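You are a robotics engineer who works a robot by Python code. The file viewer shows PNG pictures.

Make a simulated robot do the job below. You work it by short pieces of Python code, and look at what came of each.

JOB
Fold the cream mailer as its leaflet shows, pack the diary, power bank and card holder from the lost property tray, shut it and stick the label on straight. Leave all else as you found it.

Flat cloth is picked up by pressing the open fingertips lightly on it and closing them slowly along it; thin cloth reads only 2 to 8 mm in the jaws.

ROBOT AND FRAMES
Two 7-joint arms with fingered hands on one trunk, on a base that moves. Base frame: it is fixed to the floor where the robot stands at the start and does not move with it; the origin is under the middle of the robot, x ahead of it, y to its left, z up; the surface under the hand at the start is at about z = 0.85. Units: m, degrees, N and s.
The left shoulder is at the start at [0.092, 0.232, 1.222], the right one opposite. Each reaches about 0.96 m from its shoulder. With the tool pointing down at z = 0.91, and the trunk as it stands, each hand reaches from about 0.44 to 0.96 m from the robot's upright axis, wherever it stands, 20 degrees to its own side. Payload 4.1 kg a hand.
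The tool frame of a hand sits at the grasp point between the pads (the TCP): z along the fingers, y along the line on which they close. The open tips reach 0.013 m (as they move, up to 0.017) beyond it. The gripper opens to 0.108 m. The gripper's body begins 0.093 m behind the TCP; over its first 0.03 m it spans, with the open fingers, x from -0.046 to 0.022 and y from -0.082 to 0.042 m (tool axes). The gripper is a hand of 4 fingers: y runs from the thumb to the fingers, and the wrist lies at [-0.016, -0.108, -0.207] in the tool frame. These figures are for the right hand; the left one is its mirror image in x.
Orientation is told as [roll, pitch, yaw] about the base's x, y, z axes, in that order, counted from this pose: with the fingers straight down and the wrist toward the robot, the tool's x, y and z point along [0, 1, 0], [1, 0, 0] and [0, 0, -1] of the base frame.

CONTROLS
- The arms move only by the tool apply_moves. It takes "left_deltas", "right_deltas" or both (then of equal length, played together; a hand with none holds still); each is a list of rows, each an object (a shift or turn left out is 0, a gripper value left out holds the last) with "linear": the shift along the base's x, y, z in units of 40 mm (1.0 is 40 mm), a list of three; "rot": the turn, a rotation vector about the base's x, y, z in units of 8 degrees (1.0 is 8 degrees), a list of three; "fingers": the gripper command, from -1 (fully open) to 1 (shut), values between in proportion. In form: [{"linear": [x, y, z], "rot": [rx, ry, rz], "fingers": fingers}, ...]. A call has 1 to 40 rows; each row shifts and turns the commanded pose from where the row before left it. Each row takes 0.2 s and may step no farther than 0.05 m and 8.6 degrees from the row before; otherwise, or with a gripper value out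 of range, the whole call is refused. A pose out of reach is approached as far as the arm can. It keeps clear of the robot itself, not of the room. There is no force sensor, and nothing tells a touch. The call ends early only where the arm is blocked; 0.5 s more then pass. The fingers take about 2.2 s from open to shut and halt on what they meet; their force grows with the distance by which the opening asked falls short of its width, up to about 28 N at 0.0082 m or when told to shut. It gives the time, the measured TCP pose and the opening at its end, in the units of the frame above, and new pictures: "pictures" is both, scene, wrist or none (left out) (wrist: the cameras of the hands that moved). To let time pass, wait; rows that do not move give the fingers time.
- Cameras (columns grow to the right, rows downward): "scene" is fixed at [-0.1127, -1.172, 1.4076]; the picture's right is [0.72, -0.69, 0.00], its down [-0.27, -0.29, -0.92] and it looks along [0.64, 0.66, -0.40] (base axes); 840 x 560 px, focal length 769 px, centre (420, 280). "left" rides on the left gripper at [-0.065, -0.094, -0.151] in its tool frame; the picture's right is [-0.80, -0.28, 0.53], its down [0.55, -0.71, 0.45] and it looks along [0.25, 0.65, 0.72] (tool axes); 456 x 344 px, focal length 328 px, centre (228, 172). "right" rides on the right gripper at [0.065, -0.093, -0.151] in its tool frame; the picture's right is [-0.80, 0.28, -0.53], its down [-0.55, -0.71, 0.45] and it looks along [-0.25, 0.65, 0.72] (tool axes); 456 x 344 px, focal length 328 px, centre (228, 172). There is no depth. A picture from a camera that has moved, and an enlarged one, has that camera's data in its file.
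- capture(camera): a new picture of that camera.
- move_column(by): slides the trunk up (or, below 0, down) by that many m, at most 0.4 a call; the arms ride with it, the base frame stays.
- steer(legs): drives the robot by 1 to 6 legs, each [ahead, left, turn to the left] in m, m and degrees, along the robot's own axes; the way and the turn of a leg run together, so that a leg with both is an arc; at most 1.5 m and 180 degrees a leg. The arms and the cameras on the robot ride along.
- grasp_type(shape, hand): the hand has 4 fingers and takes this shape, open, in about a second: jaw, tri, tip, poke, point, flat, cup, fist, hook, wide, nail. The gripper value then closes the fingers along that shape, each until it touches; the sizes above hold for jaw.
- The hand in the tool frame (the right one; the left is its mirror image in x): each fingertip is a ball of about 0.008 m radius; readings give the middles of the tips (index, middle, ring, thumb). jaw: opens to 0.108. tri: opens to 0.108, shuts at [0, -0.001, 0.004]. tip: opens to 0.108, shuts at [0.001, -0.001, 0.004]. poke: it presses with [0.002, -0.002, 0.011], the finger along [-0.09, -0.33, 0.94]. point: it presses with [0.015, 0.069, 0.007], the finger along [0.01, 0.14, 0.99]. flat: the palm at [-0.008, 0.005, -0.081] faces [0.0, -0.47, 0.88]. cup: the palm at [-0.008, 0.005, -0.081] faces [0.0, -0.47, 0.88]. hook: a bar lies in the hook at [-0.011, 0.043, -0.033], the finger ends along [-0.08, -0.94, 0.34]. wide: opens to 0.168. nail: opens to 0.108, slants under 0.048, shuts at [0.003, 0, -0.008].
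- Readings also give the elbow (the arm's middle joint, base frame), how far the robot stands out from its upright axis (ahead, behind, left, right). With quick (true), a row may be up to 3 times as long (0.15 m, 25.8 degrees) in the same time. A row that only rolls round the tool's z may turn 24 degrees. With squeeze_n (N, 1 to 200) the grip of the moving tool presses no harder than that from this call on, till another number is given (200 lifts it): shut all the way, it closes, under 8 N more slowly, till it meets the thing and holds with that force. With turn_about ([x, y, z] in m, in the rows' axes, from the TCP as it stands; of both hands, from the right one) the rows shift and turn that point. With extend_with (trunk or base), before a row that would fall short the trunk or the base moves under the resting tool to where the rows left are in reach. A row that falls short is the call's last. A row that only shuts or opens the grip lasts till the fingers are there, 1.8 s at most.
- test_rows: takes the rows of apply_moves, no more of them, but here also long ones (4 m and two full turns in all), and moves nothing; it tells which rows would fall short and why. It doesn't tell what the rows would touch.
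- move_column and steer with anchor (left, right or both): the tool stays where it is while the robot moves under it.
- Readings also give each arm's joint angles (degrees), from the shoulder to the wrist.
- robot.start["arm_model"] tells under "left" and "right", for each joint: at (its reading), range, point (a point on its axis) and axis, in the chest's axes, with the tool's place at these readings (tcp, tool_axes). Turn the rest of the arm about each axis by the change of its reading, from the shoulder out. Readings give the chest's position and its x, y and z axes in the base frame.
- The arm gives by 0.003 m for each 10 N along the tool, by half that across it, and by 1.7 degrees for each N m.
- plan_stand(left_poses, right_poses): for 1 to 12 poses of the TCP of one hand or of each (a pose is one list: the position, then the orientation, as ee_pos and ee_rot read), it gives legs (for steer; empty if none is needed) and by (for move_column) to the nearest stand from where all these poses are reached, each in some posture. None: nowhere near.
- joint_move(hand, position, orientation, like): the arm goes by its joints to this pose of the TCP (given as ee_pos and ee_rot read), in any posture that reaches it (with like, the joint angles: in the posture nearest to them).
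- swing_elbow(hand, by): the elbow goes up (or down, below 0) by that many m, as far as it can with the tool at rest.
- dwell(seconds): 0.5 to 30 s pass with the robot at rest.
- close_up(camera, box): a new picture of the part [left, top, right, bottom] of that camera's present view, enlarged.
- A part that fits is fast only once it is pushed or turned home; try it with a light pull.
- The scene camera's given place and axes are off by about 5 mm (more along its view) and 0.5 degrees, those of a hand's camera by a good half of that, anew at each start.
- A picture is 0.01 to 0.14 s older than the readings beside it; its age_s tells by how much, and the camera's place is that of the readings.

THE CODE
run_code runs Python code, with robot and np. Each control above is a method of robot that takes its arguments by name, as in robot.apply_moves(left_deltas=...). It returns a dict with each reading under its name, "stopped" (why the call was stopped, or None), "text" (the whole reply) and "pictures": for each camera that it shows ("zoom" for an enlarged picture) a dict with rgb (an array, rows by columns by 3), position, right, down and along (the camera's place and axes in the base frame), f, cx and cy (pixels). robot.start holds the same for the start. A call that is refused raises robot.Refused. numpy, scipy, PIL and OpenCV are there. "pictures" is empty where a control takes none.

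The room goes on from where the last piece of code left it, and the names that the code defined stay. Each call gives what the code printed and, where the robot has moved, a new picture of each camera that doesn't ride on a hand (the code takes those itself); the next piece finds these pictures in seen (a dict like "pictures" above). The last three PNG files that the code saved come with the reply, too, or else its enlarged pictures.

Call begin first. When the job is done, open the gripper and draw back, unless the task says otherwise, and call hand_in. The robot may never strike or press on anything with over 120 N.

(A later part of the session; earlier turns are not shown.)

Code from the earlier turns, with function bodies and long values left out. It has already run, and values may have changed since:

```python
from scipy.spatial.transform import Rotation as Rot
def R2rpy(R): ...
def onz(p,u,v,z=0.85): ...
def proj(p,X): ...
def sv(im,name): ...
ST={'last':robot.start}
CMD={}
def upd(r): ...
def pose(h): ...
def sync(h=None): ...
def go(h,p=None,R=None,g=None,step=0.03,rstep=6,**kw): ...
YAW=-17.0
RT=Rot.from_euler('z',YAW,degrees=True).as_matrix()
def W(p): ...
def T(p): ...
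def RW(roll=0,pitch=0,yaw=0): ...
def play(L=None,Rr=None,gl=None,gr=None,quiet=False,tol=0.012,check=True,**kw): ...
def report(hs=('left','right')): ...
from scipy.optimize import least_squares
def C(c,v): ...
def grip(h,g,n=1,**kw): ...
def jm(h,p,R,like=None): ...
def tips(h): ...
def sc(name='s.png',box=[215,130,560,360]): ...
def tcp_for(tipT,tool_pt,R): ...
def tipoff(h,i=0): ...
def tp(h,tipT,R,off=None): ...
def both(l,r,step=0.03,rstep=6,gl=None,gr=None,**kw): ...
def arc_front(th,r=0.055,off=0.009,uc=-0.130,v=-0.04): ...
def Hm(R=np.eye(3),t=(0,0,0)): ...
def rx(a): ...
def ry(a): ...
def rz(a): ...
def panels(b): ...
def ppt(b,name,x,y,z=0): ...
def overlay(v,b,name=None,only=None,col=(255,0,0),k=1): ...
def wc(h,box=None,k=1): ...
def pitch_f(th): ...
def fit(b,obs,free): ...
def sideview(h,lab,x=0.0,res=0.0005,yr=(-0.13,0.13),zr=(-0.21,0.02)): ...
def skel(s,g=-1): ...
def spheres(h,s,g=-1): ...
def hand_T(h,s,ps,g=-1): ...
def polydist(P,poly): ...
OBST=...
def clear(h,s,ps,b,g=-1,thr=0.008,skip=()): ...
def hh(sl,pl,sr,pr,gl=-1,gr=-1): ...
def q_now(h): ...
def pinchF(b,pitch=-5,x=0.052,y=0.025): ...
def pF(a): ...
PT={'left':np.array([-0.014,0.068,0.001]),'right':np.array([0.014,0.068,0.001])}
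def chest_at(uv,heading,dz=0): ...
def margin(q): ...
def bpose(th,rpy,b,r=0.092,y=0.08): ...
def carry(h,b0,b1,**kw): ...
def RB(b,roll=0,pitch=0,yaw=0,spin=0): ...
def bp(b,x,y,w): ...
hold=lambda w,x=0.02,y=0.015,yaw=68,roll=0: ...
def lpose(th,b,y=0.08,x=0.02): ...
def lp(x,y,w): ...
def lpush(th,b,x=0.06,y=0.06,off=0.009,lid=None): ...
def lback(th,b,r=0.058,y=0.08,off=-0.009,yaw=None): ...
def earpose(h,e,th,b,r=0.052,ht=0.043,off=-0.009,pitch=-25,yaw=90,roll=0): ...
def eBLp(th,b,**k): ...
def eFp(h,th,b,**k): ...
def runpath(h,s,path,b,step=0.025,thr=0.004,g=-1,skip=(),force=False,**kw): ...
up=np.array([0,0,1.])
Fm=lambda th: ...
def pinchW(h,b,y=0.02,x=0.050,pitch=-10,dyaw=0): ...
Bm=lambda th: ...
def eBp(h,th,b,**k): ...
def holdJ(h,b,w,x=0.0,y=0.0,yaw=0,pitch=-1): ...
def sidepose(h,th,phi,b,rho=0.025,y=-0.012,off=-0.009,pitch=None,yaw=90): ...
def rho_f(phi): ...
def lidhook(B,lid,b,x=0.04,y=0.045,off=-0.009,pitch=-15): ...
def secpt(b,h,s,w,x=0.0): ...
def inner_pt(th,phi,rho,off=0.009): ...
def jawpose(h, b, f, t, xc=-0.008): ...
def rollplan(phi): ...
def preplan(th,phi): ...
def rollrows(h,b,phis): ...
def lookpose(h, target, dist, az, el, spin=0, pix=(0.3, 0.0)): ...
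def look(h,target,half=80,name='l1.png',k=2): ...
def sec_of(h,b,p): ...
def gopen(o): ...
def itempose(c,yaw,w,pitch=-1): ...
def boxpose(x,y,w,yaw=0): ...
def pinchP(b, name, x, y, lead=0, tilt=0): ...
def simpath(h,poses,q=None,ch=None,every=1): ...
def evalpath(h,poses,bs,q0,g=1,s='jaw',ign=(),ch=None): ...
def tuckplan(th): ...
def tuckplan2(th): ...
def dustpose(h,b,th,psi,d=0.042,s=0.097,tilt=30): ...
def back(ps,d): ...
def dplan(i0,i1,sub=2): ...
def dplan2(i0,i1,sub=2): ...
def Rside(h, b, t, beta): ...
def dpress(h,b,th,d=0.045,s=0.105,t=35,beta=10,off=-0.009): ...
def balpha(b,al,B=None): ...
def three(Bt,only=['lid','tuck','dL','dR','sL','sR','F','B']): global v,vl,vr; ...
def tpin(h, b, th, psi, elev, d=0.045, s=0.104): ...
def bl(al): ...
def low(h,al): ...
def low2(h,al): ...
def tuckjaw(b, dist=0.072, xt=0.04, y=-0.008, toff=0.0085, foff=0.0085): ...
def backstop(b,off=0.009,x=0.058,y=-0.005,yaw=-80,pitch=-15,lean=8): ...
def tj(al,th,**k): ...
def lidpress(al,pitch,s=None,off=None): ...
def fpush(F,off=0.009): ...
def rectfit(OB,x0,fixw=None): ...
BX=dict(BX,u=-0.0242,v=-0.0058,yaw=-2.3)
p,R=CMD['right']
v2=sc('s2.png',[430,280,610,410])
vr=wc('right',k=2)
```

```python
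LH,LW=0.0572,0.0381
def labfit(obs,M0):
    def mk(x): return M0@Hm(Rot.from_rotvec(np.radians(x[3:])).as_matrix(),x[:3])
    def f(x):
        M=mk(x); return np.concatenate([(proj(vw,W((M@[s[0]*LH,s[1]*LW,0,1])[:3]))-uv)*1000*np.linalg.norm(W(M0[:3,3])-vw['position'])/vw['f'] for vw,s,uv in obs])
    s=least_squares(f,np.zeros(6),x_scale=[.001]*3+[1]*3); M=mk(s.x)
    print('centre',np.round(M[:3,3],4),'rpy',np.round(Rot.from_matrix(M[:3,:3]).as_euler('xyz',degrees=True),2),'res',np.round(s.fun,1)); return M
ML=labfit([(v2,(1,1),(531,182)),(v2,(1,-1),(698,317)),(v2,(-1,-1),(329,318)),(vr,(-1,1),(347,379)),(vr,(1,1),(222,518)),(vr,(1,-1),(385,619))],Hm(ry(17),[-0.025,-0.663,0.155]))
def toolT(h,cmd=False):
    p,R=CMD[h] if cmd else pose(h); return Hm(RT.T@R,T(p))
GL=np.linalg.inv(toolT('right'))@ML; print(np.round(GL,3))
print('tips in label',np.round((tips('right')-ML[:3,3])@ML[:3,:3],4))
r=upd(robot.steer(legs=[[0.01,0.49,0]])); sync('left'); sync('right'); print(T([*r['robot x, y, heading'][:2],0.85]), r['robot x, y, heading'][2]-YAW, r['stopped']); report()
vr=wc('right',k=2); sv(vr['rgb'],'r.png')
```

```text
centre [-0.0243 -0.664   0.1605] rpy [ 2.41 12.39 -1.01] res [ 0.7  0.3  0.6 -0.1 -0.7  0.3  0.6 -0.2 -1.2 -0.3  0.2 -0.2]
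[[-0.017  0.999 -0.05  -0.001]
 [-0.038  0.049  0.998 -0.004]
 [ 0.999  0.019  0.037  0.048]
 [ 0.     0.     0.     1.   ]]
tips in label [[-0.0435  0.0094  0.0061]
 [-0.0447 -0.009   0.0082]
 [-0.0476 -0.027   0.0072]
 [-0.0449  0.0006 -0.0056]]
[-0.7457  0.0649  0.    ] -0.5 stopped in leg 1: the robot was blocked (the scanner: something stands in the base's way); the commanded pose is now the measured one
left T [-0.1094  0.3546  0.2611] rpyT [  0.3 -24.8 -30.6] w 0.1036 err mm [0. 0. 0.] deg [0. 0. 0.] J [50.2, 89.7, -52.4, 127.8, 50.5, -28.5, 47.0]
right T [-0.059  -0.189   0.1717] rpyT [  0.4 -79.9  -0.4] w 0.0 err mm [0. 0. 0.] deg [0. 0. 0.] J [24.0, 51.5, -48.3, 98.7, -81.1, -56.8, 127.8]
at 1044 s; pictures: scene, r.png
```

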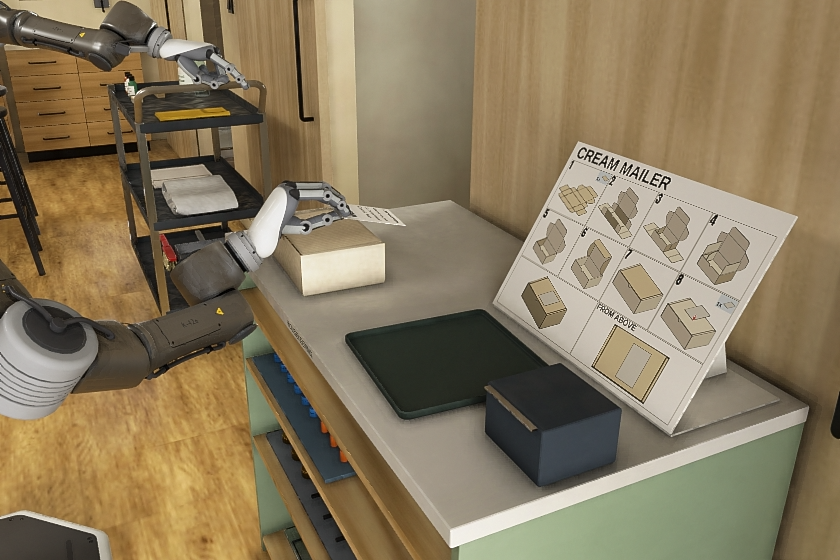

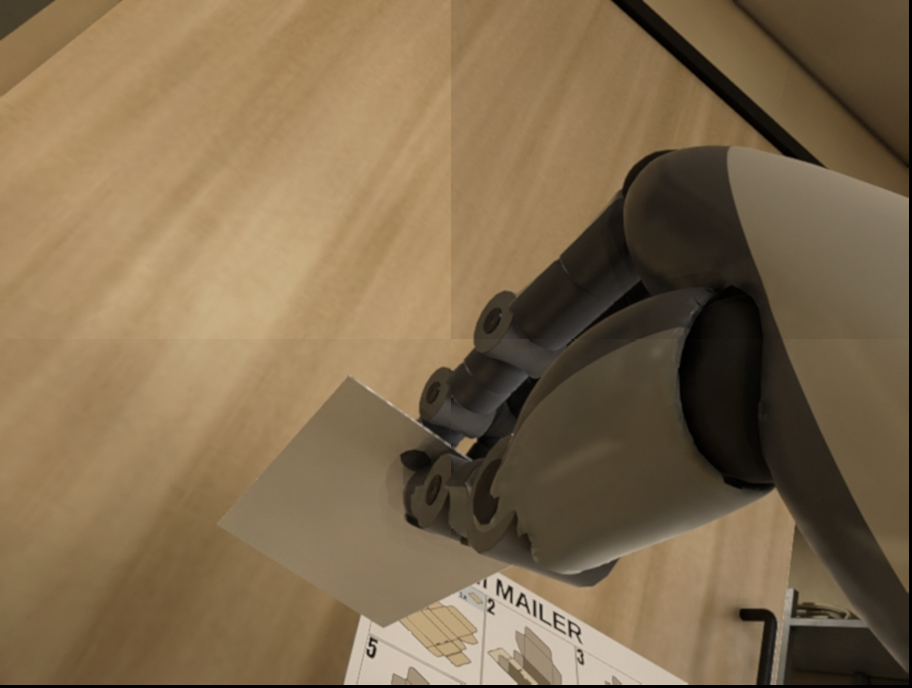

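```python
MB=Hm(rz(BX['yaw']),[BX['u'],BX['v'],0])
LX,LY=0.0005,-0.020
def lidw(x): return 0.0768-(0.0755-x)*np.tan(np.radians(2.0))
def labpose(tilt,h=0.0):
    # label with its far edge on (h above) its place on the lid
    xe=LX+LH
    return MB@Hm(np.eye(3),[xe,LY,lidw(xe)+0.0003+h])@Hm(ry(tilt))@Hm(np.eye(3),[-LH,0,0])
def hand_for(M):
    H=M@np.linalg.inv(GL); return (W(H[:3,3]),RT@H[:3,:3])
hv=hand_for(labpose(19,0.02)); print(T(hv[0]),R2rpy(RT.T@hv[1]))
runpath('right','jaw',[(hv[0]+up*0.035,hv[1]),hv],BX,g=1,thr=0.008,step=0.015)
RL=RB(BX,0,-18,-70)
def lpress(x,y,w,R=None): return tp('left',(MB@[x,y,w,1])[:3],RL if R is None else R,PT['left'])
lh=lpress(0.055,0.0,0.15)
print(hh('point',lh,'jaw',hv,-1,1),hh('point',lpress(0.047,LY,0.087),'jaw',hand_for(labpose(15)),-1,1),clear('left','point',lpress(0.047,LY,0.085),BX,thr=0.015,skip=('idxT','idx2')))
simpath('left',[lh,lpress(0.047,LY,0.085)])
runpath('left','point',[lh],BX,thr=0.01)
v=sc('s.png',[260,170,410,270]); vl=wc('left',k=2); sv(vl['rgb'],'l.png'); vr=wc('right',k=2); sv(vr['rgb'],'r.png')
```

```text
[-0.0666 -0.0241  0.1329] [ -8.1349 -72.9716   7.3184]
right T [-0.0688 -0.0243  0.1333] rpyT [ -8.4 -72.9   7.7] w 0.0 err mm [-2.3 -0.2  0.4] deg [-0.1  0.1  0.1] J [28.2, 30.8, -55.7, 97.1, -74.8, -61.0, 103.1]
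('idx2', 'idxT', 76) ('idx1', 'idxT', 62) {'lid': ('thb2', 11.8, 'out')}
0 [ 68  32 -52  73  96 -50 -32] 0.0 0.0 elbow [-0.3   0.41  0.28] wrist [-0.01  0.22  0.29]
1 [ 61  26 -48  71  88 -50 -34] 0.0 0.0 elbow [-0.31  0.39  0.22] wrist [-0.02  0.2   0.23]
left T [0.0244 0.0579 0.1309] rpyT [ -0.3 -18.2 -72. ] w 0.1036 err mm [ 0.1 -0.3  1. ] deg [-0.3  0.2  0.2] J [72.8, 35.8, -62.6, 74.8, 105.1, -42.2, -32.4]
at 1052 s; pictures: scene, s.png, l.png, r.png
```

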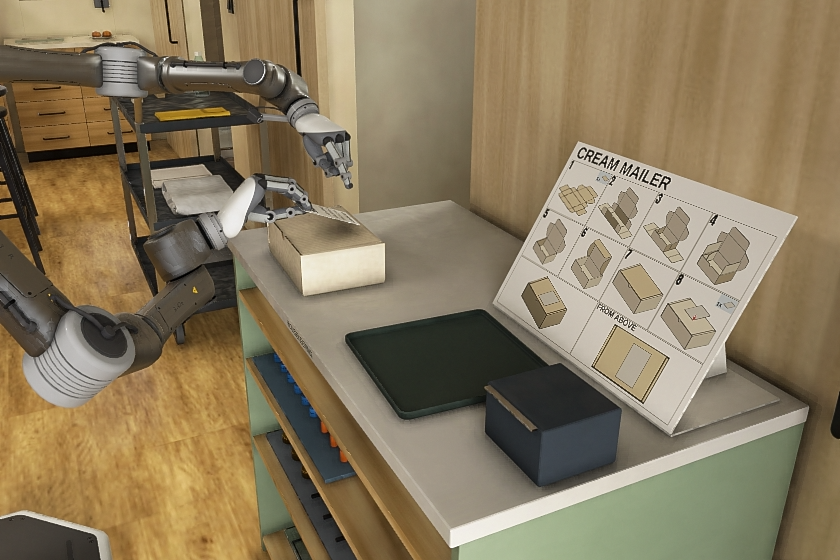

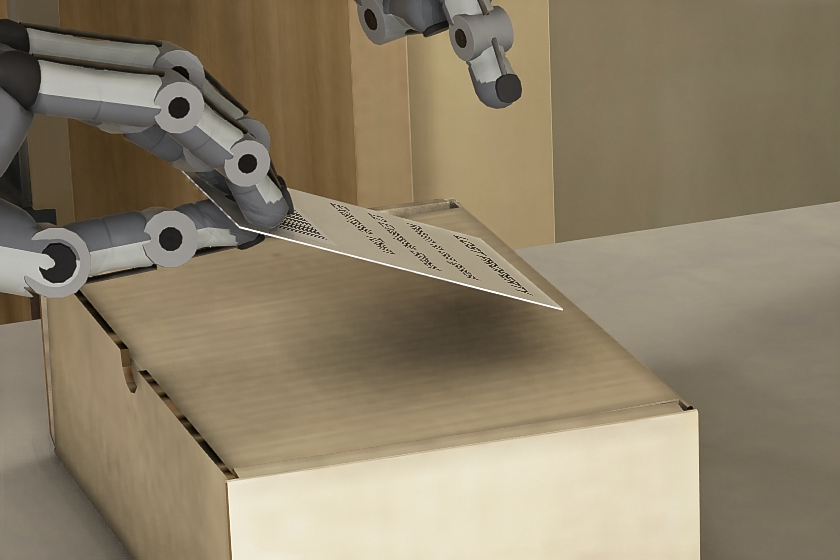

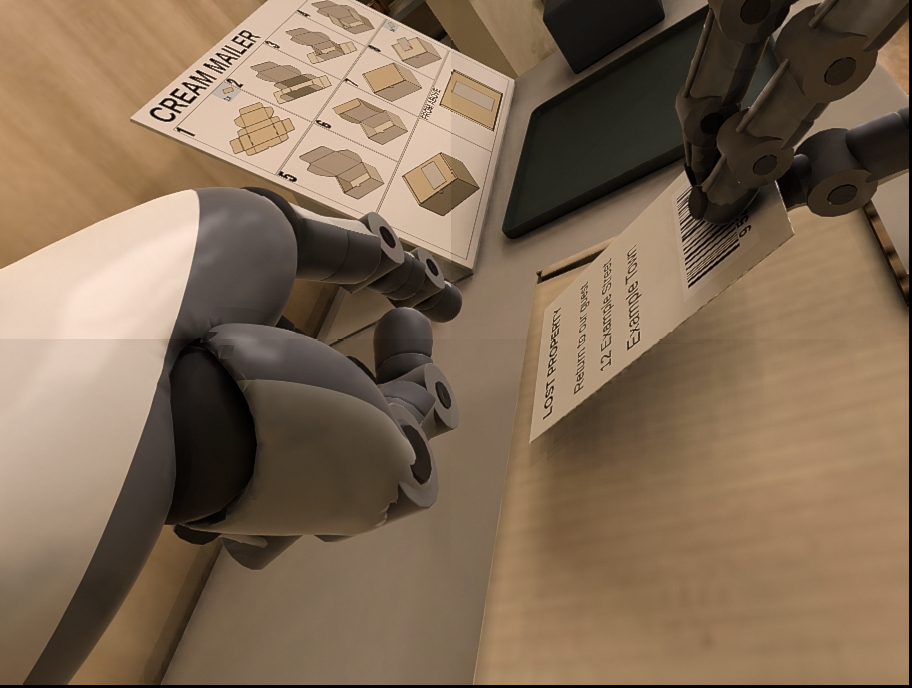

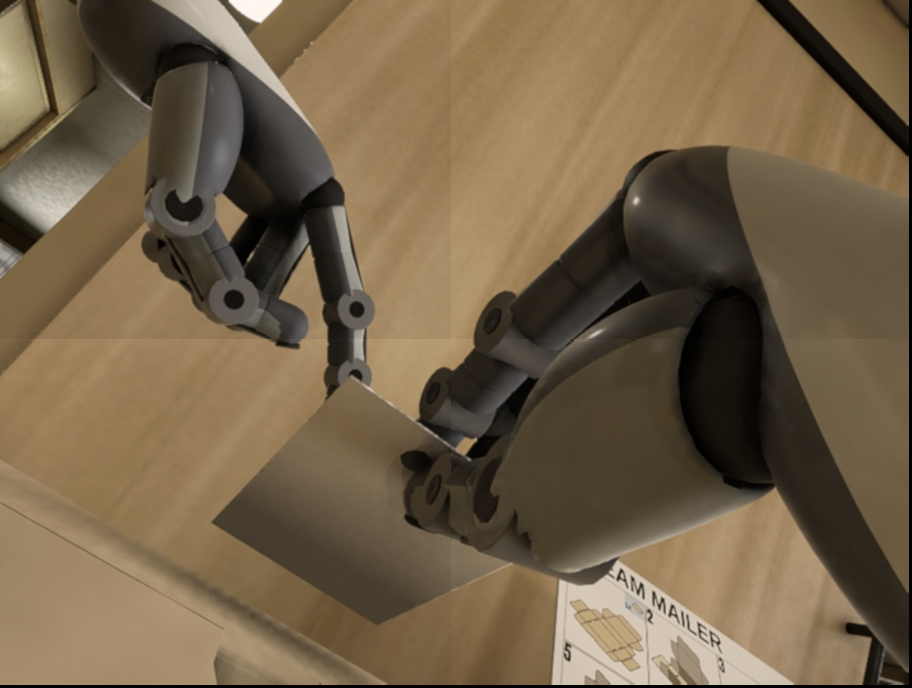

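```python
obs=[(v,(1,1),(479,237)),(v,(1,-1),(563,309)),(v,(-1,-1),(240,228)),(vl,(1,1),(530,443)),(vl,(1,-1),(544,313)),(vl,(-1,1),(795,234)),(vr,(-1,1),(350,375)),(vr,(1,1),(212,522)),(vr,(1,-1),(378,624))]
ML=labfit(obs,labpose(19,0.02))
print('box corners check',proj(v,W((MB@[0.0755,-0.1177,0.0766,1])[:3])),proj(v,W((MB@[-0.0755,-0.1177,0.0766,1])[:3])),proj(vl,W((MB@[0.0755,-0.1177,0.0766,1])[:3])))
def labrel(M):
    D=np.linalg.inv(MB)@M; print('in box: far corners',np.round((D@[LH,LW,0,1])[:3],4),np.round((D@[LH,-LW,0,1])[:3],4),'centre',np.round(D[:3,3],4),'rpy',np.round(Rot.from_matrix(D[:3,:3]).as_euler('xyz',degrees=True),2))
labrel(ML)
GL=np.linalg.inv(toolT('right',True))@ML
hv=hand_for(labpose(20,0.006)); print(T(hv[0]),R2rpy(RT.T@hv[1]),clear('right','jaw',hv,BX,g=1,thr=0.02))
go('right',*hv,step=0.004,rstep=1)
v=sc('s.png',[260,170,410,270]); vl=wc('left',[228,60,456,290],k=3); sv(vl['rgb'],'l.png'); vr=wc('right',k=2); sv(vr['rgb'],'r.png')
```

```text
centre [-0.0237 -0.0246  0.1137] rpy [ 0.37 21.42 -0.91] res [ 0.9  1.6  0.5  0.8 -0.   0.4 -0.7 -0.3 -0.3 -1.4  0.7 -0.4  0.1 -0.8 -1.1 -0.8 -0.6 -0.5]
box corners check [694.6755 412.2189] [226.5826 480.0253] [536.7699 268.1866]
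in box: far corners [0.0537 0.0206 0.0931] [ 0.0553 -0.0556  0.0926] centre [ 0.0013 -0.0188  0.1137] rpy [ 0.37 21.42  1.39]
[-0.0644 -0.0243  0.1201] [-10.1559 -74.3202   7.9939] {'F': ('thb1', 17.2, 'out')}
right T [-0.0652 -0.0245  0.1212] rpyT [-10.1 -74.1   7.9] w 0.0 err mm [-0.8 -0.2  1.1] deg [-0.   0.2 -0. ] J [28.2, 29.4, -56.6, 93.3, -78.3, -62.8, 105.9]
at 1054 s; pictures: scene, s.png, l.png, r.png
```

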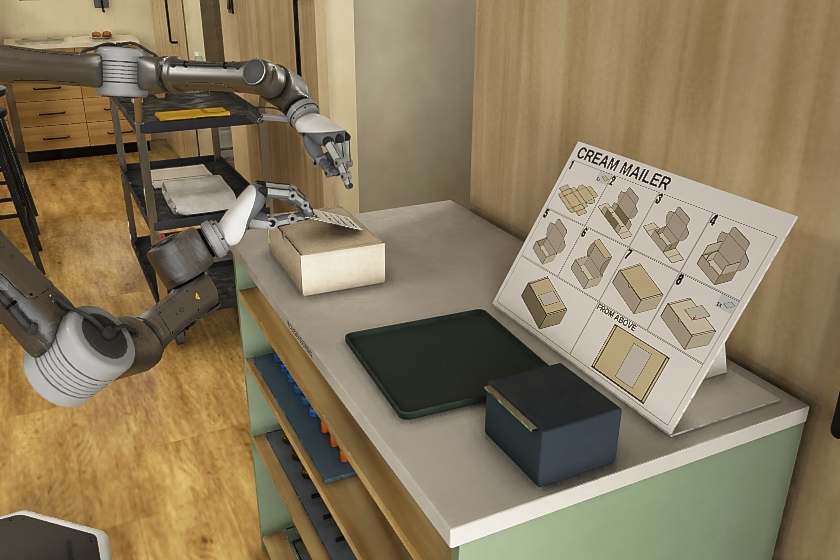

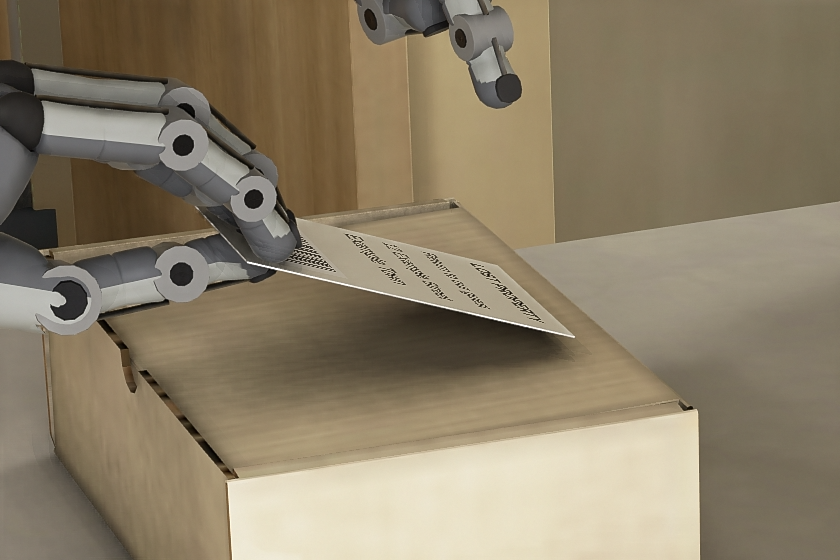

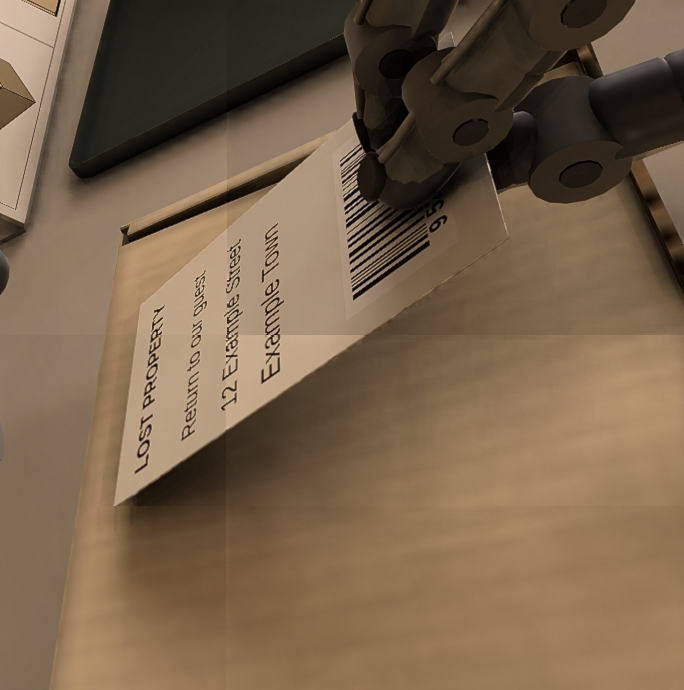

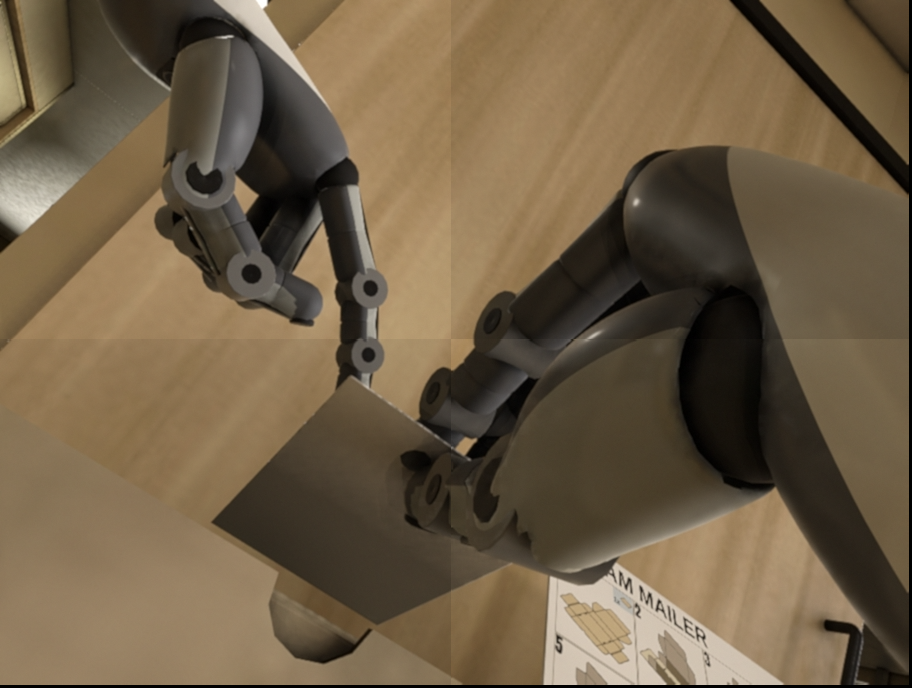

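```python
obs=[(v,(1,1),(489,262)),(v,(1,-1),(575,337)),(v,(-1,-1),(247,263)),(vl,(1,1),(114,505)),(vl,(1,-1),(141,305)),(vl,(-1,1),(509,235)),(vr,(-1,1),(350,375)),(vr,(1,1),(212,522)),(vr,(1,-1),(377,624))]
ML=labfit(obs,labpose(20,0.006)); labrel(ML)
iMB=np.linalg.inv(MB)
def inbox(vw,uv,w): return np.round((iMB@[*T(onz(vw,*uv,z=0.85+w)),1])[:3],4)
print('rear edge',inbox(vl,(49,685),0.0765),inbox(vl,(120,247),0.0765),' far edge',inbox(vl,(114,505),0.083),inbox(vl,(141,305),0.083))
print('scene rear edge',inbox(v,(462,208),0.0765),inbox(v,(679,400),0.0765),' far edge',inbox(v,(489,262),0.083),inbox(v,(575,337),0.083))
```

```text
centre [-0.0205 -0.0244  0.1035] rpy [ 0.36 19.94 -2.43] res [ 2.5  1.3 -0.3  0.1 -0.6 -0.1 -0.6 -0.1 -0.6 -0.2  1.1 -0.7  0.5 -0.4 -1.2 -0.7 -0.4  0.2]
in box: far corners [0.0584 0.0196 0.0842] [ 0.0581 -0.0566  0.0838] centre [ 0.0045 -0.0184  0.1035] rpy [ 0.36 19.94 -0.13]
rear edge [0.0756 0.0613 0.0765] [ 0.0744 -0.1027  0.0765]  far edge [0.0586 0.0187 0.083 ] [ 0.0577 -0.0568  0.083 ]
scene rear edge [0.0759 0.1073 0.0765] [ 0.0751 -0.1054  0.0765]  far edge [0.0586 0.0281 0.083 ] [ 0.0592 -0.0544  0.083 ]
at 1054 s; pictures: none, as the robot has not moved
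```

```python
GL=np.linalg.inv(toolT('right',True))@ML
h0=hand_for(labpose(20,0.0))
pin_l=np.array([-0.0449,0,0,1])
def pinpos(tilt): return (labpose(tilt)@pin_l)[:3]
def handt(tilt): return (h0[0]+RT@(pinpos(tilt)-pinpos(20)),h0[1])
print(clear('right','jaw',handt(16.5),BX,g=1,thr=0.02))
go('right',*h0,step=0.002,quiet=True)
play(Rr=[handt(t) for t in (19,18,17,16.5)])
v=sc('s.png',[260,170,410,270]); vl=wc('left',[228,60,456,290],k=3); sv(vl['rgb'],'l.png'); vr=wc('right',k=2); sv(vr['rgb'],'r.png')
```

```text
{'F': ('thb1', 4.2, 'out'), 'lid': ('thb1', 9.0, 'out'), 'tuck': ('thb1', 9.0, 'out')}
right T [-0.0684 -0.0266  0.1071] rpyT [-10.  -74.2   8.3] w 0.0 err mm [-1.5 -0.7  0.3] deg [0.4 0.1 0.2] J [27.5, 29.8, -57.1, 92.0, -80.0, -62.6, 108.5]
at 1056 s; pictures: scene, s.png, l.png, r.png
```

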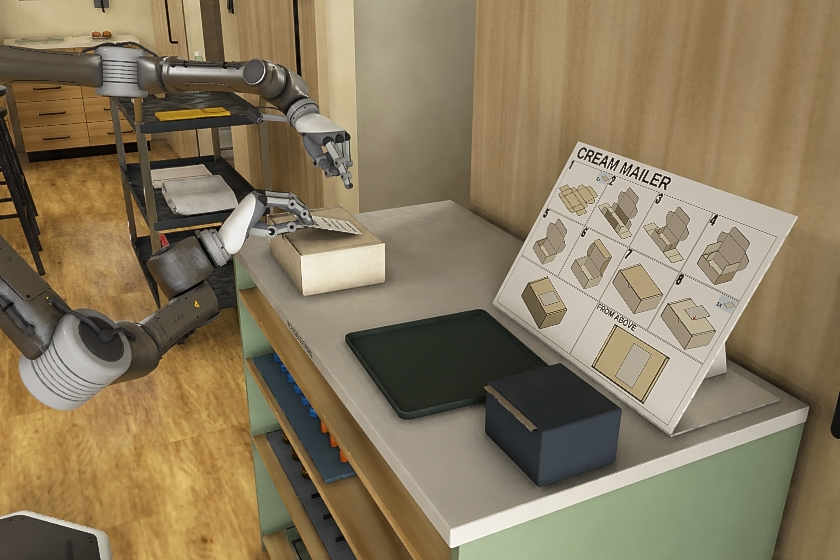

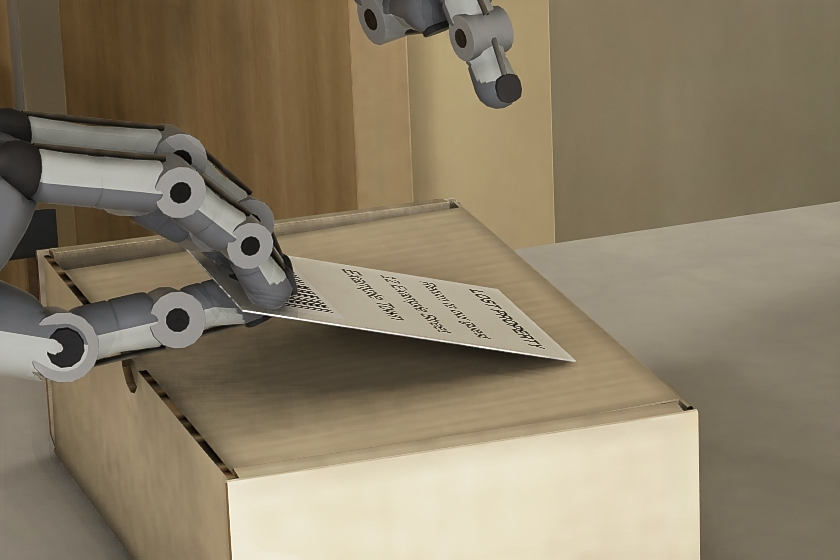

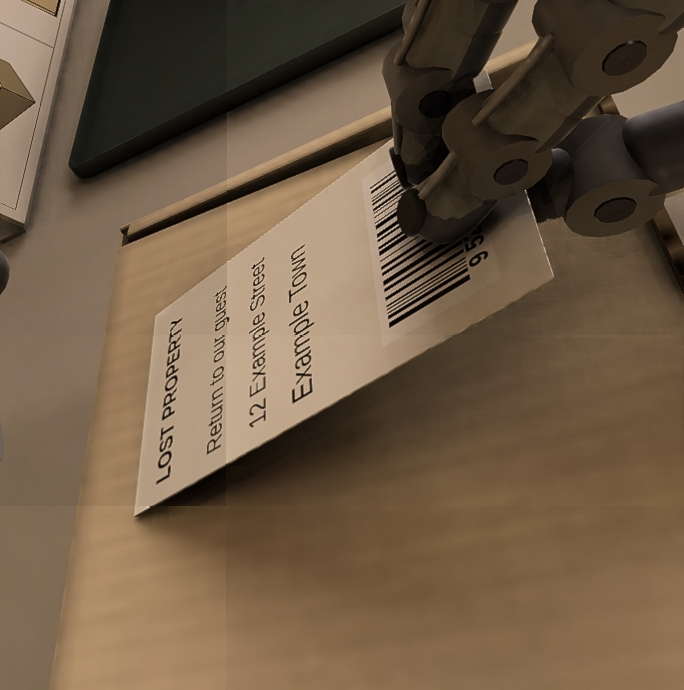

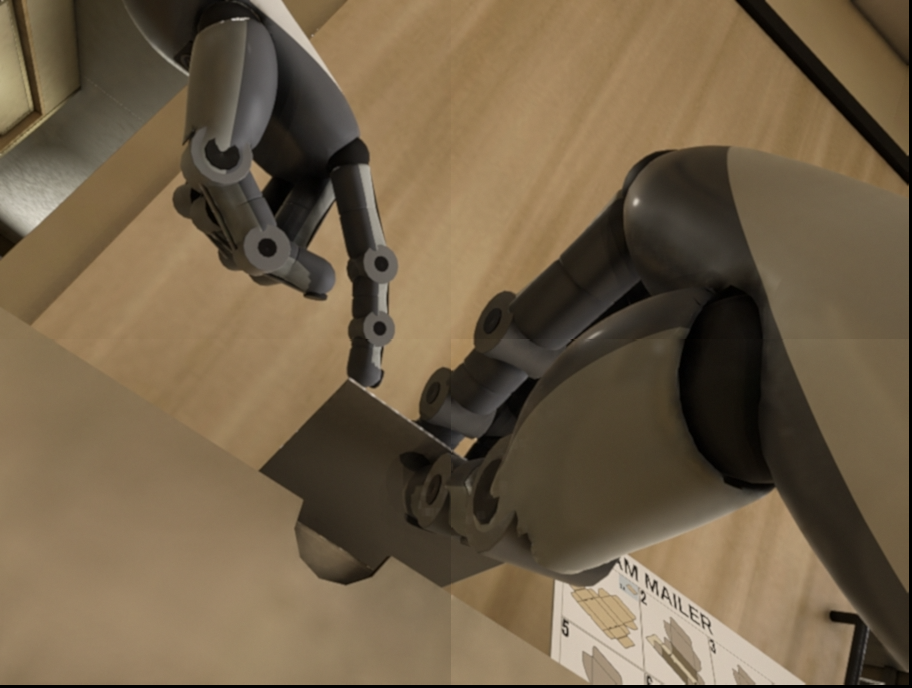

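```python
obs=[(v,(1,1),(497,288)),(v,(1,-1),(576,361)),(v,(-1,-1),(243,311)),(vl,(1,1),(134,516)),(vl,(1,-1),(156,315)),(vl,(-1,1),(554,277)),(vr,(-1,1),(348,379))]
ML=labfit(obs,labpose(16.5)); labrel(ML)
print(' far edge',inbox(vl,(134,516),0.0765),inbox(vl,(156,315),0.0765),inbox(v,(576,361),0.0765))
RL=RB(BX,0,-28,-70)
def lfol(tilt,pre,d=0.011): 
    q=(np.linalg.inv(MB)@labpose(tilt)@[LH-d,0,0.008-pre,1])[:3]; return lpress(q[0],q[1],q[2],RL)
a=lfol(16.5,-0.008); print(clear('left','point',lfol(-2,0.003),BX,thr=0.012,skip=('idxT',)),hh('point',a,'jaw',CMD['right'],-1,1))
go('left',a[0]+up*0.02,a[1],step=0.015,quiet=True); go('left',*a,step=0.008); print((iMB@[*tips('left')[0],1])[:3])
go('left',*lfol(16.5,0.003),step=0.002); print((iMB@[*tips('left')[0],1])[:3]); report(['right'])
v=sc('s.png',[260,170,410,270])
```

```text
centre [-0.0222 -0.0272  0.092 ] rpy [-0.05 16.11 -2.02] res [ 0.2  1.1  0.4  0.3 -0.   0.4 -0.5 -0.3 -1.   0.1  0.7 -0.7 -0.5 -0.8]
in box: far corners [0.0576 0.0171 0.0761] [ 0.058  -0.0591  0.0762] centre [ 0.0029 -0.0213  0.092 ] rpy [-0.05 16.11  0.28]
 far edge [0.0567 0.018  0.0765] [ 0.0563 -0.0581  0.0765] [ 0.0577 -0.059   0.0765]
{'B': ('rng1', 6.7, 'in'), 'lid': ('thb2', -3.2, 'out')} ('idx1', 'idxT', 64)
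left T [0.0217 0.0335 0.0648] rpyT [ -0.1 -27.7 -72.1] w 0.1036 err mm [ 0.1 -0.5  0.9] deg [0.3 0.2 0.2] J [62.5, 30.3, -55.4, 70.9, 107.5, -36.7, -46.3]
[ 0.0507 -0.0199  0.0959]
left T [0.0175 0.0344 0.0551] rpyT [  0.  -27.7 -72.1] w 0.1036 err mm [-1.   0.3  1.7] deg [0.3 0.1 0.2] J [61.8, 30.3, -56.0, 70.9, 108.0, -35.9, -47.3]
[ 0.0465 -0.0191  0.0862]
right T [-0.0685 -0.0262  0.1072] rpyT [-10.  -74.2   8.3] w 0.0 err mm [-1.7 -0.3  0.4] deg [0.4 0.1 0.2] J [27.5, 29.7, -57.2, 91.9, -80.1, -62.7, 108.6]
at 1060 s; pictures: scene, s.png
```

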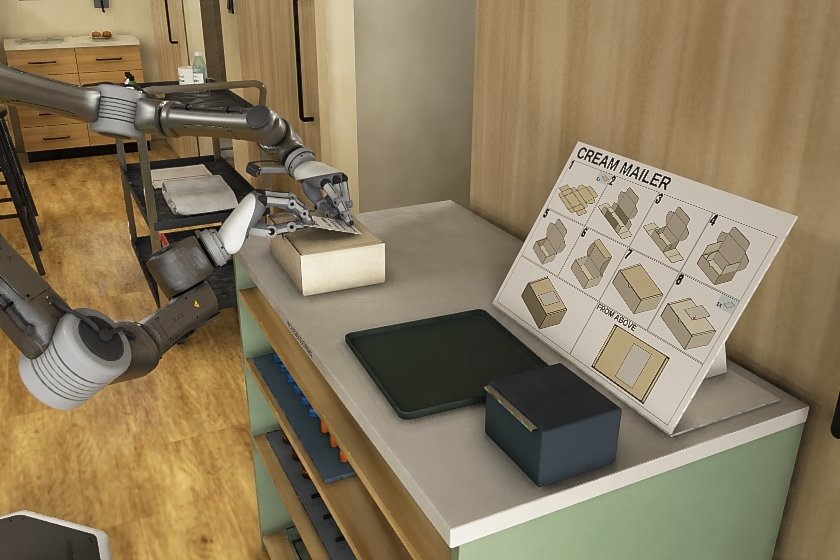

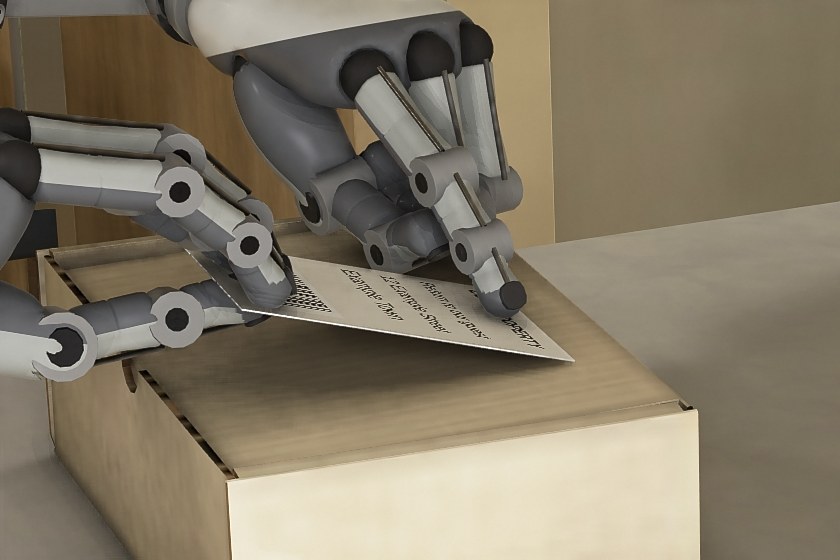

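```python
go('left',*lfol(16.5,-0.005),step=0.004,quiet=True)
RL=RB(BX,0,-14,-70); print(clear('left','point',lfol(-2,0.004),BX,thr=0.012,skip=('idxT','idx2')))
go('left',*lfol(16.5,-0.005),rstep=4); print((iMB@[*tips('left')[0],1])[:3])
go('left',*lfol(16.5,0.004),step=0.002); print((iMB@[*tips('left')[0],1])[:3], ST['last']['left_fingertips'][0]); report(['right'])
v=sc('s.png',[260,170,410,270])
print(np.round((np.c_[tips('right'),np.ones(4)]@iMB.T)[:,:3],4))
```

```text
{'lid': ('thb2', 11.2, 'out')}
left T [0.0189 0.04   0.0764] rpyT [  0.1 -14.1 -72.3] w 0.1036 err mm [-0.1  0.5 -0.2] deg [-0.1 -0.1  0. ] J [72.0, 31.7, -66.9, 72.1, 101.4, -40.4, -31.1]
[ 0.0498 -0.0187  0.092 ]
left T [0.0157 0.0396 0.0685] rpyT [  0.1 -14.2 -72.3] w 0.1036 err mm [-0.7  0.   0.5] deg [-0.2 -0.2  0. ] J [71.2, 31.6, -67.0, 72.2, 101.0, -39.9, -31.4]
[ 0.0464 -0.0199  0.0851] [-0.015, 0.0678, 0.0]
right T [-0.0685 -0.0262  0.1073] rpyT [-10.  -74.2   8.3] w 0.0 err mm [-1.7 -0.3  0.5] deg [0.4 0.1 0.2] J [27.5, 29.8, -57.1, 92.1, -80.0, -62.6, 108.4]
[[-0.0374 -0.0136  0.1107]
 [-0.0382 -0.0323  0.1116]
 [-0.0417 -0.049   0.1129]
 [-0.0424 -0.0216  0.0989]]
at 1065 s; pictures: scene, s.png
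```

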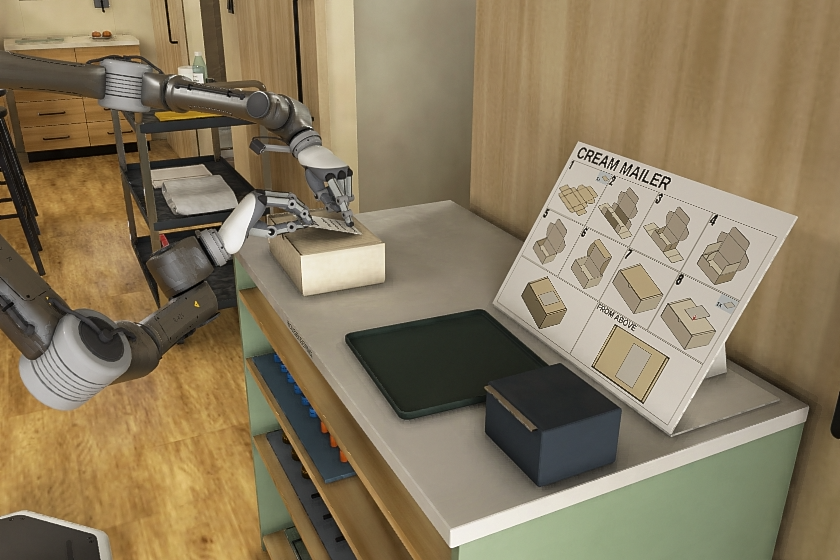

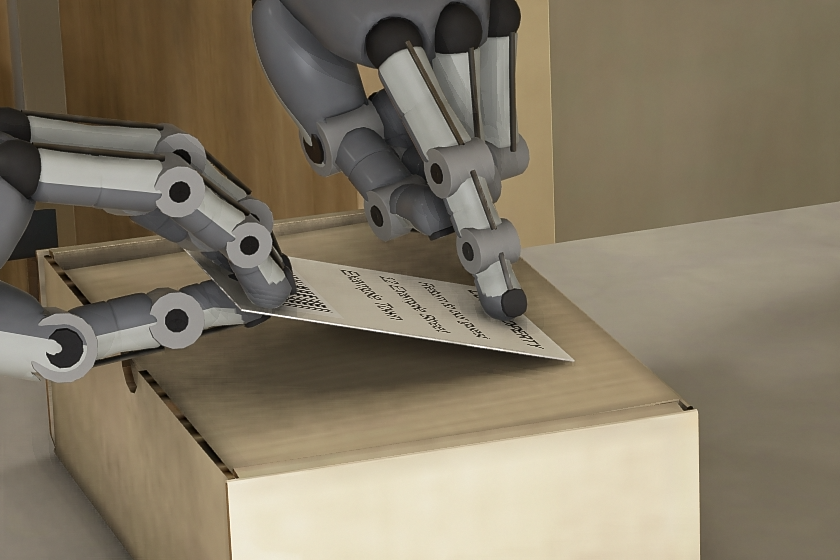

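```python
go('left',*lfol(16.5,0.0048),quiet=True)
p,R=CMD['right']; ex=RT@MB[:3,0]
play(Rr=[(p+up*0.0015,R),(p+up*0.004,R),(p+up*0.005,R),(p+up*0.005,R)],gr=[1,0.8,0.8,0.8])
print(np.round((np.c_[tips('right'),np.ones(4)]@iMB.T)[:,:3],4))
v=sc('s0.png',[260,170,410,270])
p,R=CMD['right']
steps=[(0.003,0.0,15.5),(0.006,-0.001,14.5),(0.009,-0.002,13.5),(0.012,-0.003,12.5),(0.015,-0.004,11),(0.018,-0.005,9),(0.021,-0.005,6),(0.024,-0.005,3),(0.028,-0.005,0),(0.033,-0.004,-1),(0.04,-0.002,-2)]
PR=[(p-ex*a+up*b,R) for a,b,_ in steps]; PL=[lfol(t,0.0048) for _,_,t in steps]
for x in PR[::2]: print(clear('right','jaw',x,BX,g=0.8,thr=0.01))
play(L=PL,Rr=PR)
v=sc('s.png',[260,170,410,270]); vl=wc('left',[228,60,456,344],k=3); sv(vl['rgb'],'l.png')
```

```text
right T [-0.0675 -0.0255  0.1128] rpyT [-10.  -74.2   8.3] w 0.01 err mm [-0.6  0.3  1. ] deg [0.4 0.1 0.2] J [27.6, 29.7, -56.8, 92.7, -79.4, -62.4, 107.5]
[[-0.0352 -0.0122  0.123 ]
 [-0.0347 -0.0313  0.1242]
 [-0.0382 -0.0467  0.1259]
 [-0.0435 -0.0229  0.0962]]
{'F': ('thb1', 7.0, 'out')}
{'F': ('thb2', 6.0, 'out')}
{'F': ('thb2', 5.1, 'out'), 'lid': ('thb2', 9.7, 'out'), 'tuck': ('thb2', 9.7, 'out')}
{'F': ('thb2', 5.5, 'out')}
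{'F': ('thb2', 7.2, 'out')}
{}
left T [0.015  0.0401 0.0638] rpyT [  0.1 -14.3 -72.2] w 0.1036 err mm [ 0.3  0.5 -0. ] deg [-0.3 -0.2  0.1] J [70.8, 31.5, -67.0, 72.4, 100.8, -39.5, -31.4]
right T [-0.108  -0.0254  0.1101] rpyT [ -9.9 -74.2   8.1] w 0.0103 err mm [-1.2 -1.1  0.3] deg [0.4 0.1 0.1] J [24.1, 30.8, -58.5, 98.5, -80.6, -65.1, 104.5]
at 1069 s; pictures: scene, s0.png, s.png, l.png
```

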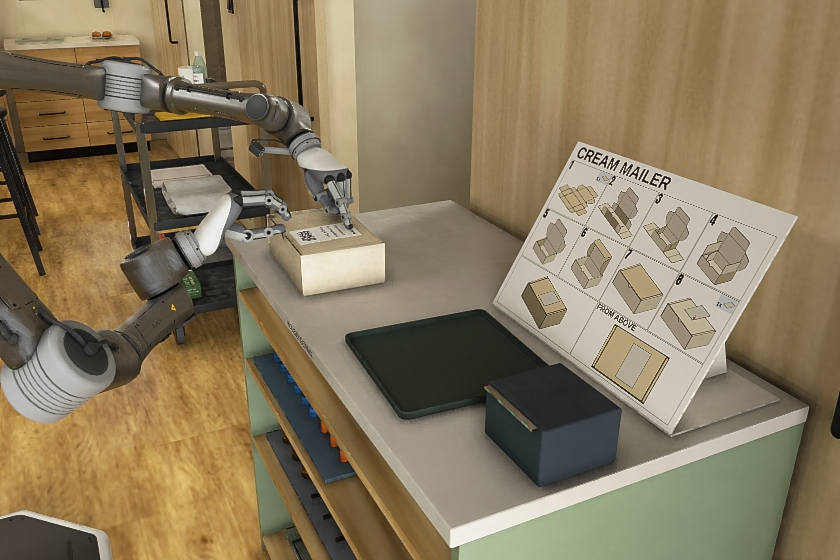

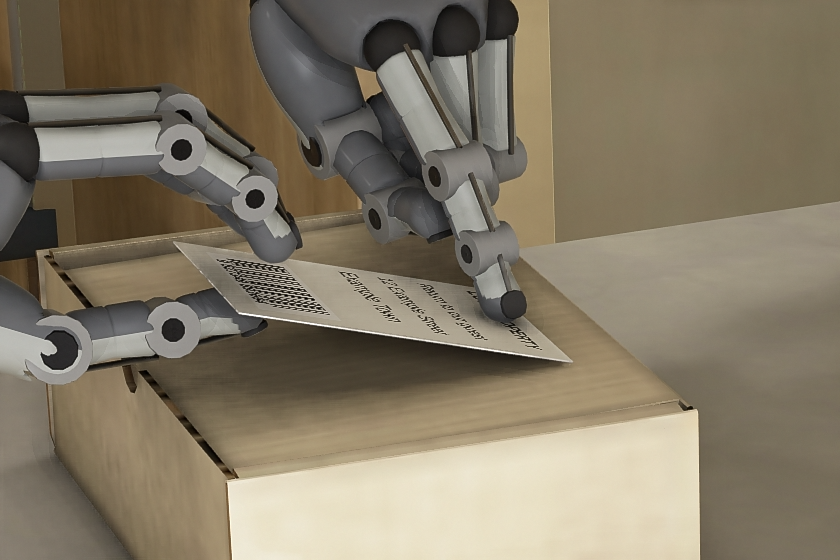

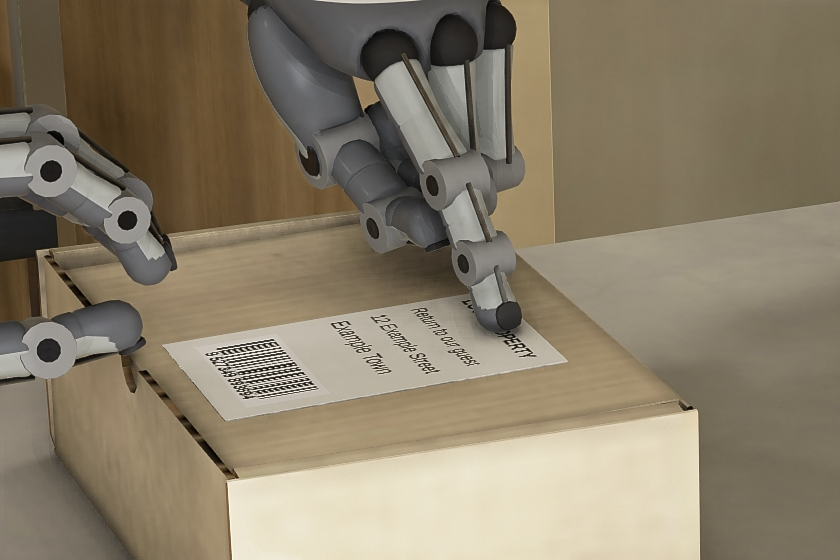

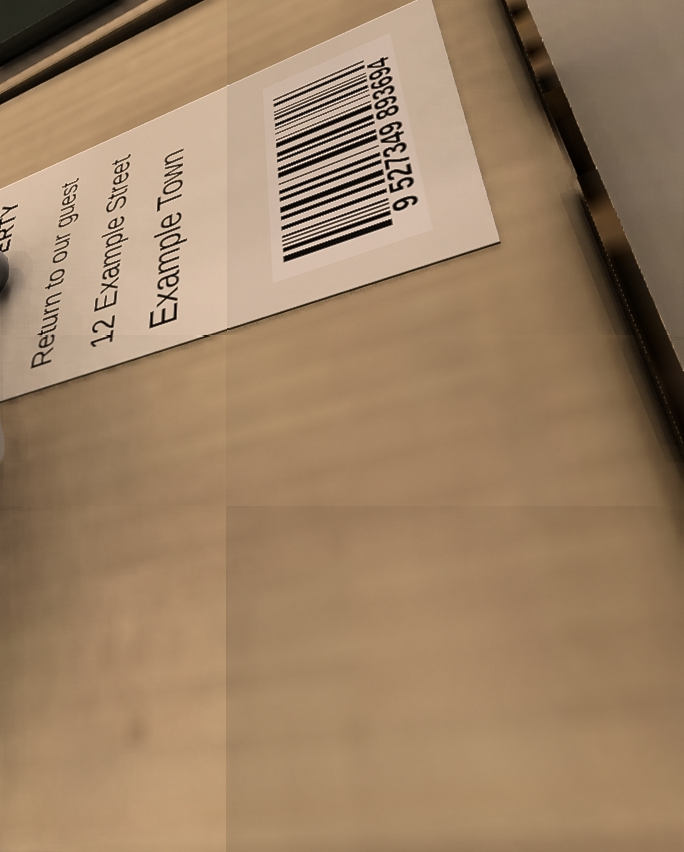

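```python
obs=[(v,(-1,1),(163,346)),(v,(1,-1),(567,362)),(v,(-1,-1),(226,420)),(vl,(-1,1),(499,242))]
ML=labfit(obs,labpose(-2)); labrel(ML)
for uv,x in (((163,346),-0.06),((226,420),-0.06),((567,362),0.055)): print(inbox(v,uv,lidw(x)))
print('left edge',inbox(vl,(499,242),lidw(-0.06)),inbox(vl,(1,401),lidw(0.035)),'near edge',inbox(vl,(433,1),lidw(-0.06)))
p,R=CMD['right']
runpath('right','jaw',[(p+RT@[-0.015,0,0.02],R),(p+RT@[-0.015,-0.02,0.09],RW(0,-55,0)),(W([-0.09,-0.16,0.24]),RW(0,-15,5))],BX,g=0.8,thr=0.008)
print((iMB@[*tips('left')[0],1])[:3])
```

```text
centre [-0.0262 -0.0255  0.0741] rpy [-0.4  -1.99 -2.91] res [-0.1 -0.1  0.7 -0.  -0.3  0.   0.2  0. ]
in box: far corners [0.0563 0.0177 0.0758] [ 0.0555 -0.0585  0.0763] centre [-0.0012 -0.0198  0.0741] rpy [-0.4  -1.99 -0.61]
[-0.0581  0.0179  0.0721]
[-0.0583 -0.0565  0.0721]
[ 0.0551 -0.0577  0.0761]
left edge [-0.0579  0.0191  0.0721] [0.0366 0.0186 0.0754] near edge [-0.0591 -0.0555  0.0721]
right T [-0.0911 -0.1601  0.24  ] rpyT [  0.3 -15.1   5.1] w 0.0103 err mm [-1.1 -0.1  0. ] deg [ 0.3 -0.1  0.2] J [43.1, 49.2, -27.8, 128.0, 33.0, -90.9, 52.4]
[ 0.0454 -0.0206  0.0826]
at 1073 s; pictures: scene
```

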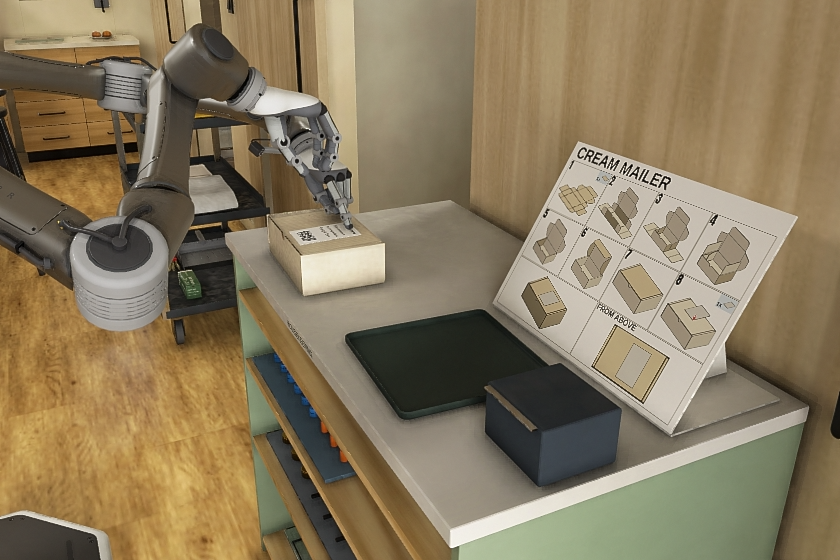

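```python
go('left',*lfol(-2,0.008),step=0.002,quiet=True); r=upd(robot.dwell(seconds=1.5)); report(['left']); print((iMB@[*tips('left')[0],1])[:3])
p,R=CMD['left']; go('left',p+up*0.02,R,step=0.005,quiet=True)
runpath('left','point',[(p+up*0.07,R),(W([-0.03,0.28,0.22]),RW(0,-15,-55))],BX,thr=0.005)
grip('right',0.3)
def rpress(x,y,h,roll=0):
    # midway between thumb and index/middle tips over (x,y) of the lid, tips h above it
    return tp('right',(MB@[x,y,lidw(x)+0.0005+0.008+h,1])[:3],RB(BX,roll,-1,0),[-0.001,0,0.0037])
runpath('right','jaw',[rpress(0,LY,0.05),rpress(0,LY,0.006)],BX,g=0.3,thr=0.003)
go('right',*rpress(0,LY,-0.006),step=0.002); r=upd(robot.dwell(seconds=2)); report(['right'])
print(np.round((np.c_[tips('right'),np.ones(4)]@iMB.T)[:,:3],4))
v=sc('s.png',[260,170,410,270])
```

```text
left T [0.0151 0.0392 0.063 ] rpyT [ -0.2 -14.6 -72.3] w 0.0002 err mm [ 0.2 -0.5  2.4] deg [-0.6  0.  -0. ] J [70.4, 31.4, -66.6, 72.1, 101.1, -39.5, -32.0]
[ 0.0459 -0.0209  0.0802]
left T [-0.0298  0.2816  0.2204] rpyT [ -0.2 -15.  -54.8] w 0.1035 err mm [0.2 1.6 0.4] deg [-0.1  0.2  0.1] J [70.3, 69.5, -62.5, 102.0, 102.0, -39.7, -12.1]
right T [-0.0271 -0.0257  0.0929] rpyT [ 0.1 -0.9 -2.4] w 0.0361 err mm [-2.  -1.   0.5] deg [ 0.1  0.1 -0.1] J [51.3, 27.9, -45.8, 99.5, 24.6, -91.0, 60.9]
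right T [-0.0257 -0.0237  0.0877] rpyT [ 0.4 -1.7 -2.4] w 0.0366 err mm [-0.7  1.   7.3] deg [ 0.4 -0.7 -0.1] J [50.7, 28.2, -46.8, 99.2, 23.7, -89.2, 61.6]
right T [-0.0254 -0.0239  0.0876] rpyT [ 0.4 -1.6 -2.3] w 0.0375 err mm [-0.4  0.9  7.2] deg [ 0.4 -0.6  0. ] J [50.8, 28.2, -46.8, 99.1, 23.8, -89.3, 61.6]
[[ 0.0251 -0.009   0.0845]
 [ 0.0269 -0.0282  0.0848]
 [ 0.0261 -0.0456  0.0879]
 [-0.0278 -0.0201  0.0836]]
at 1087 s; pictures: scene, s.png
```

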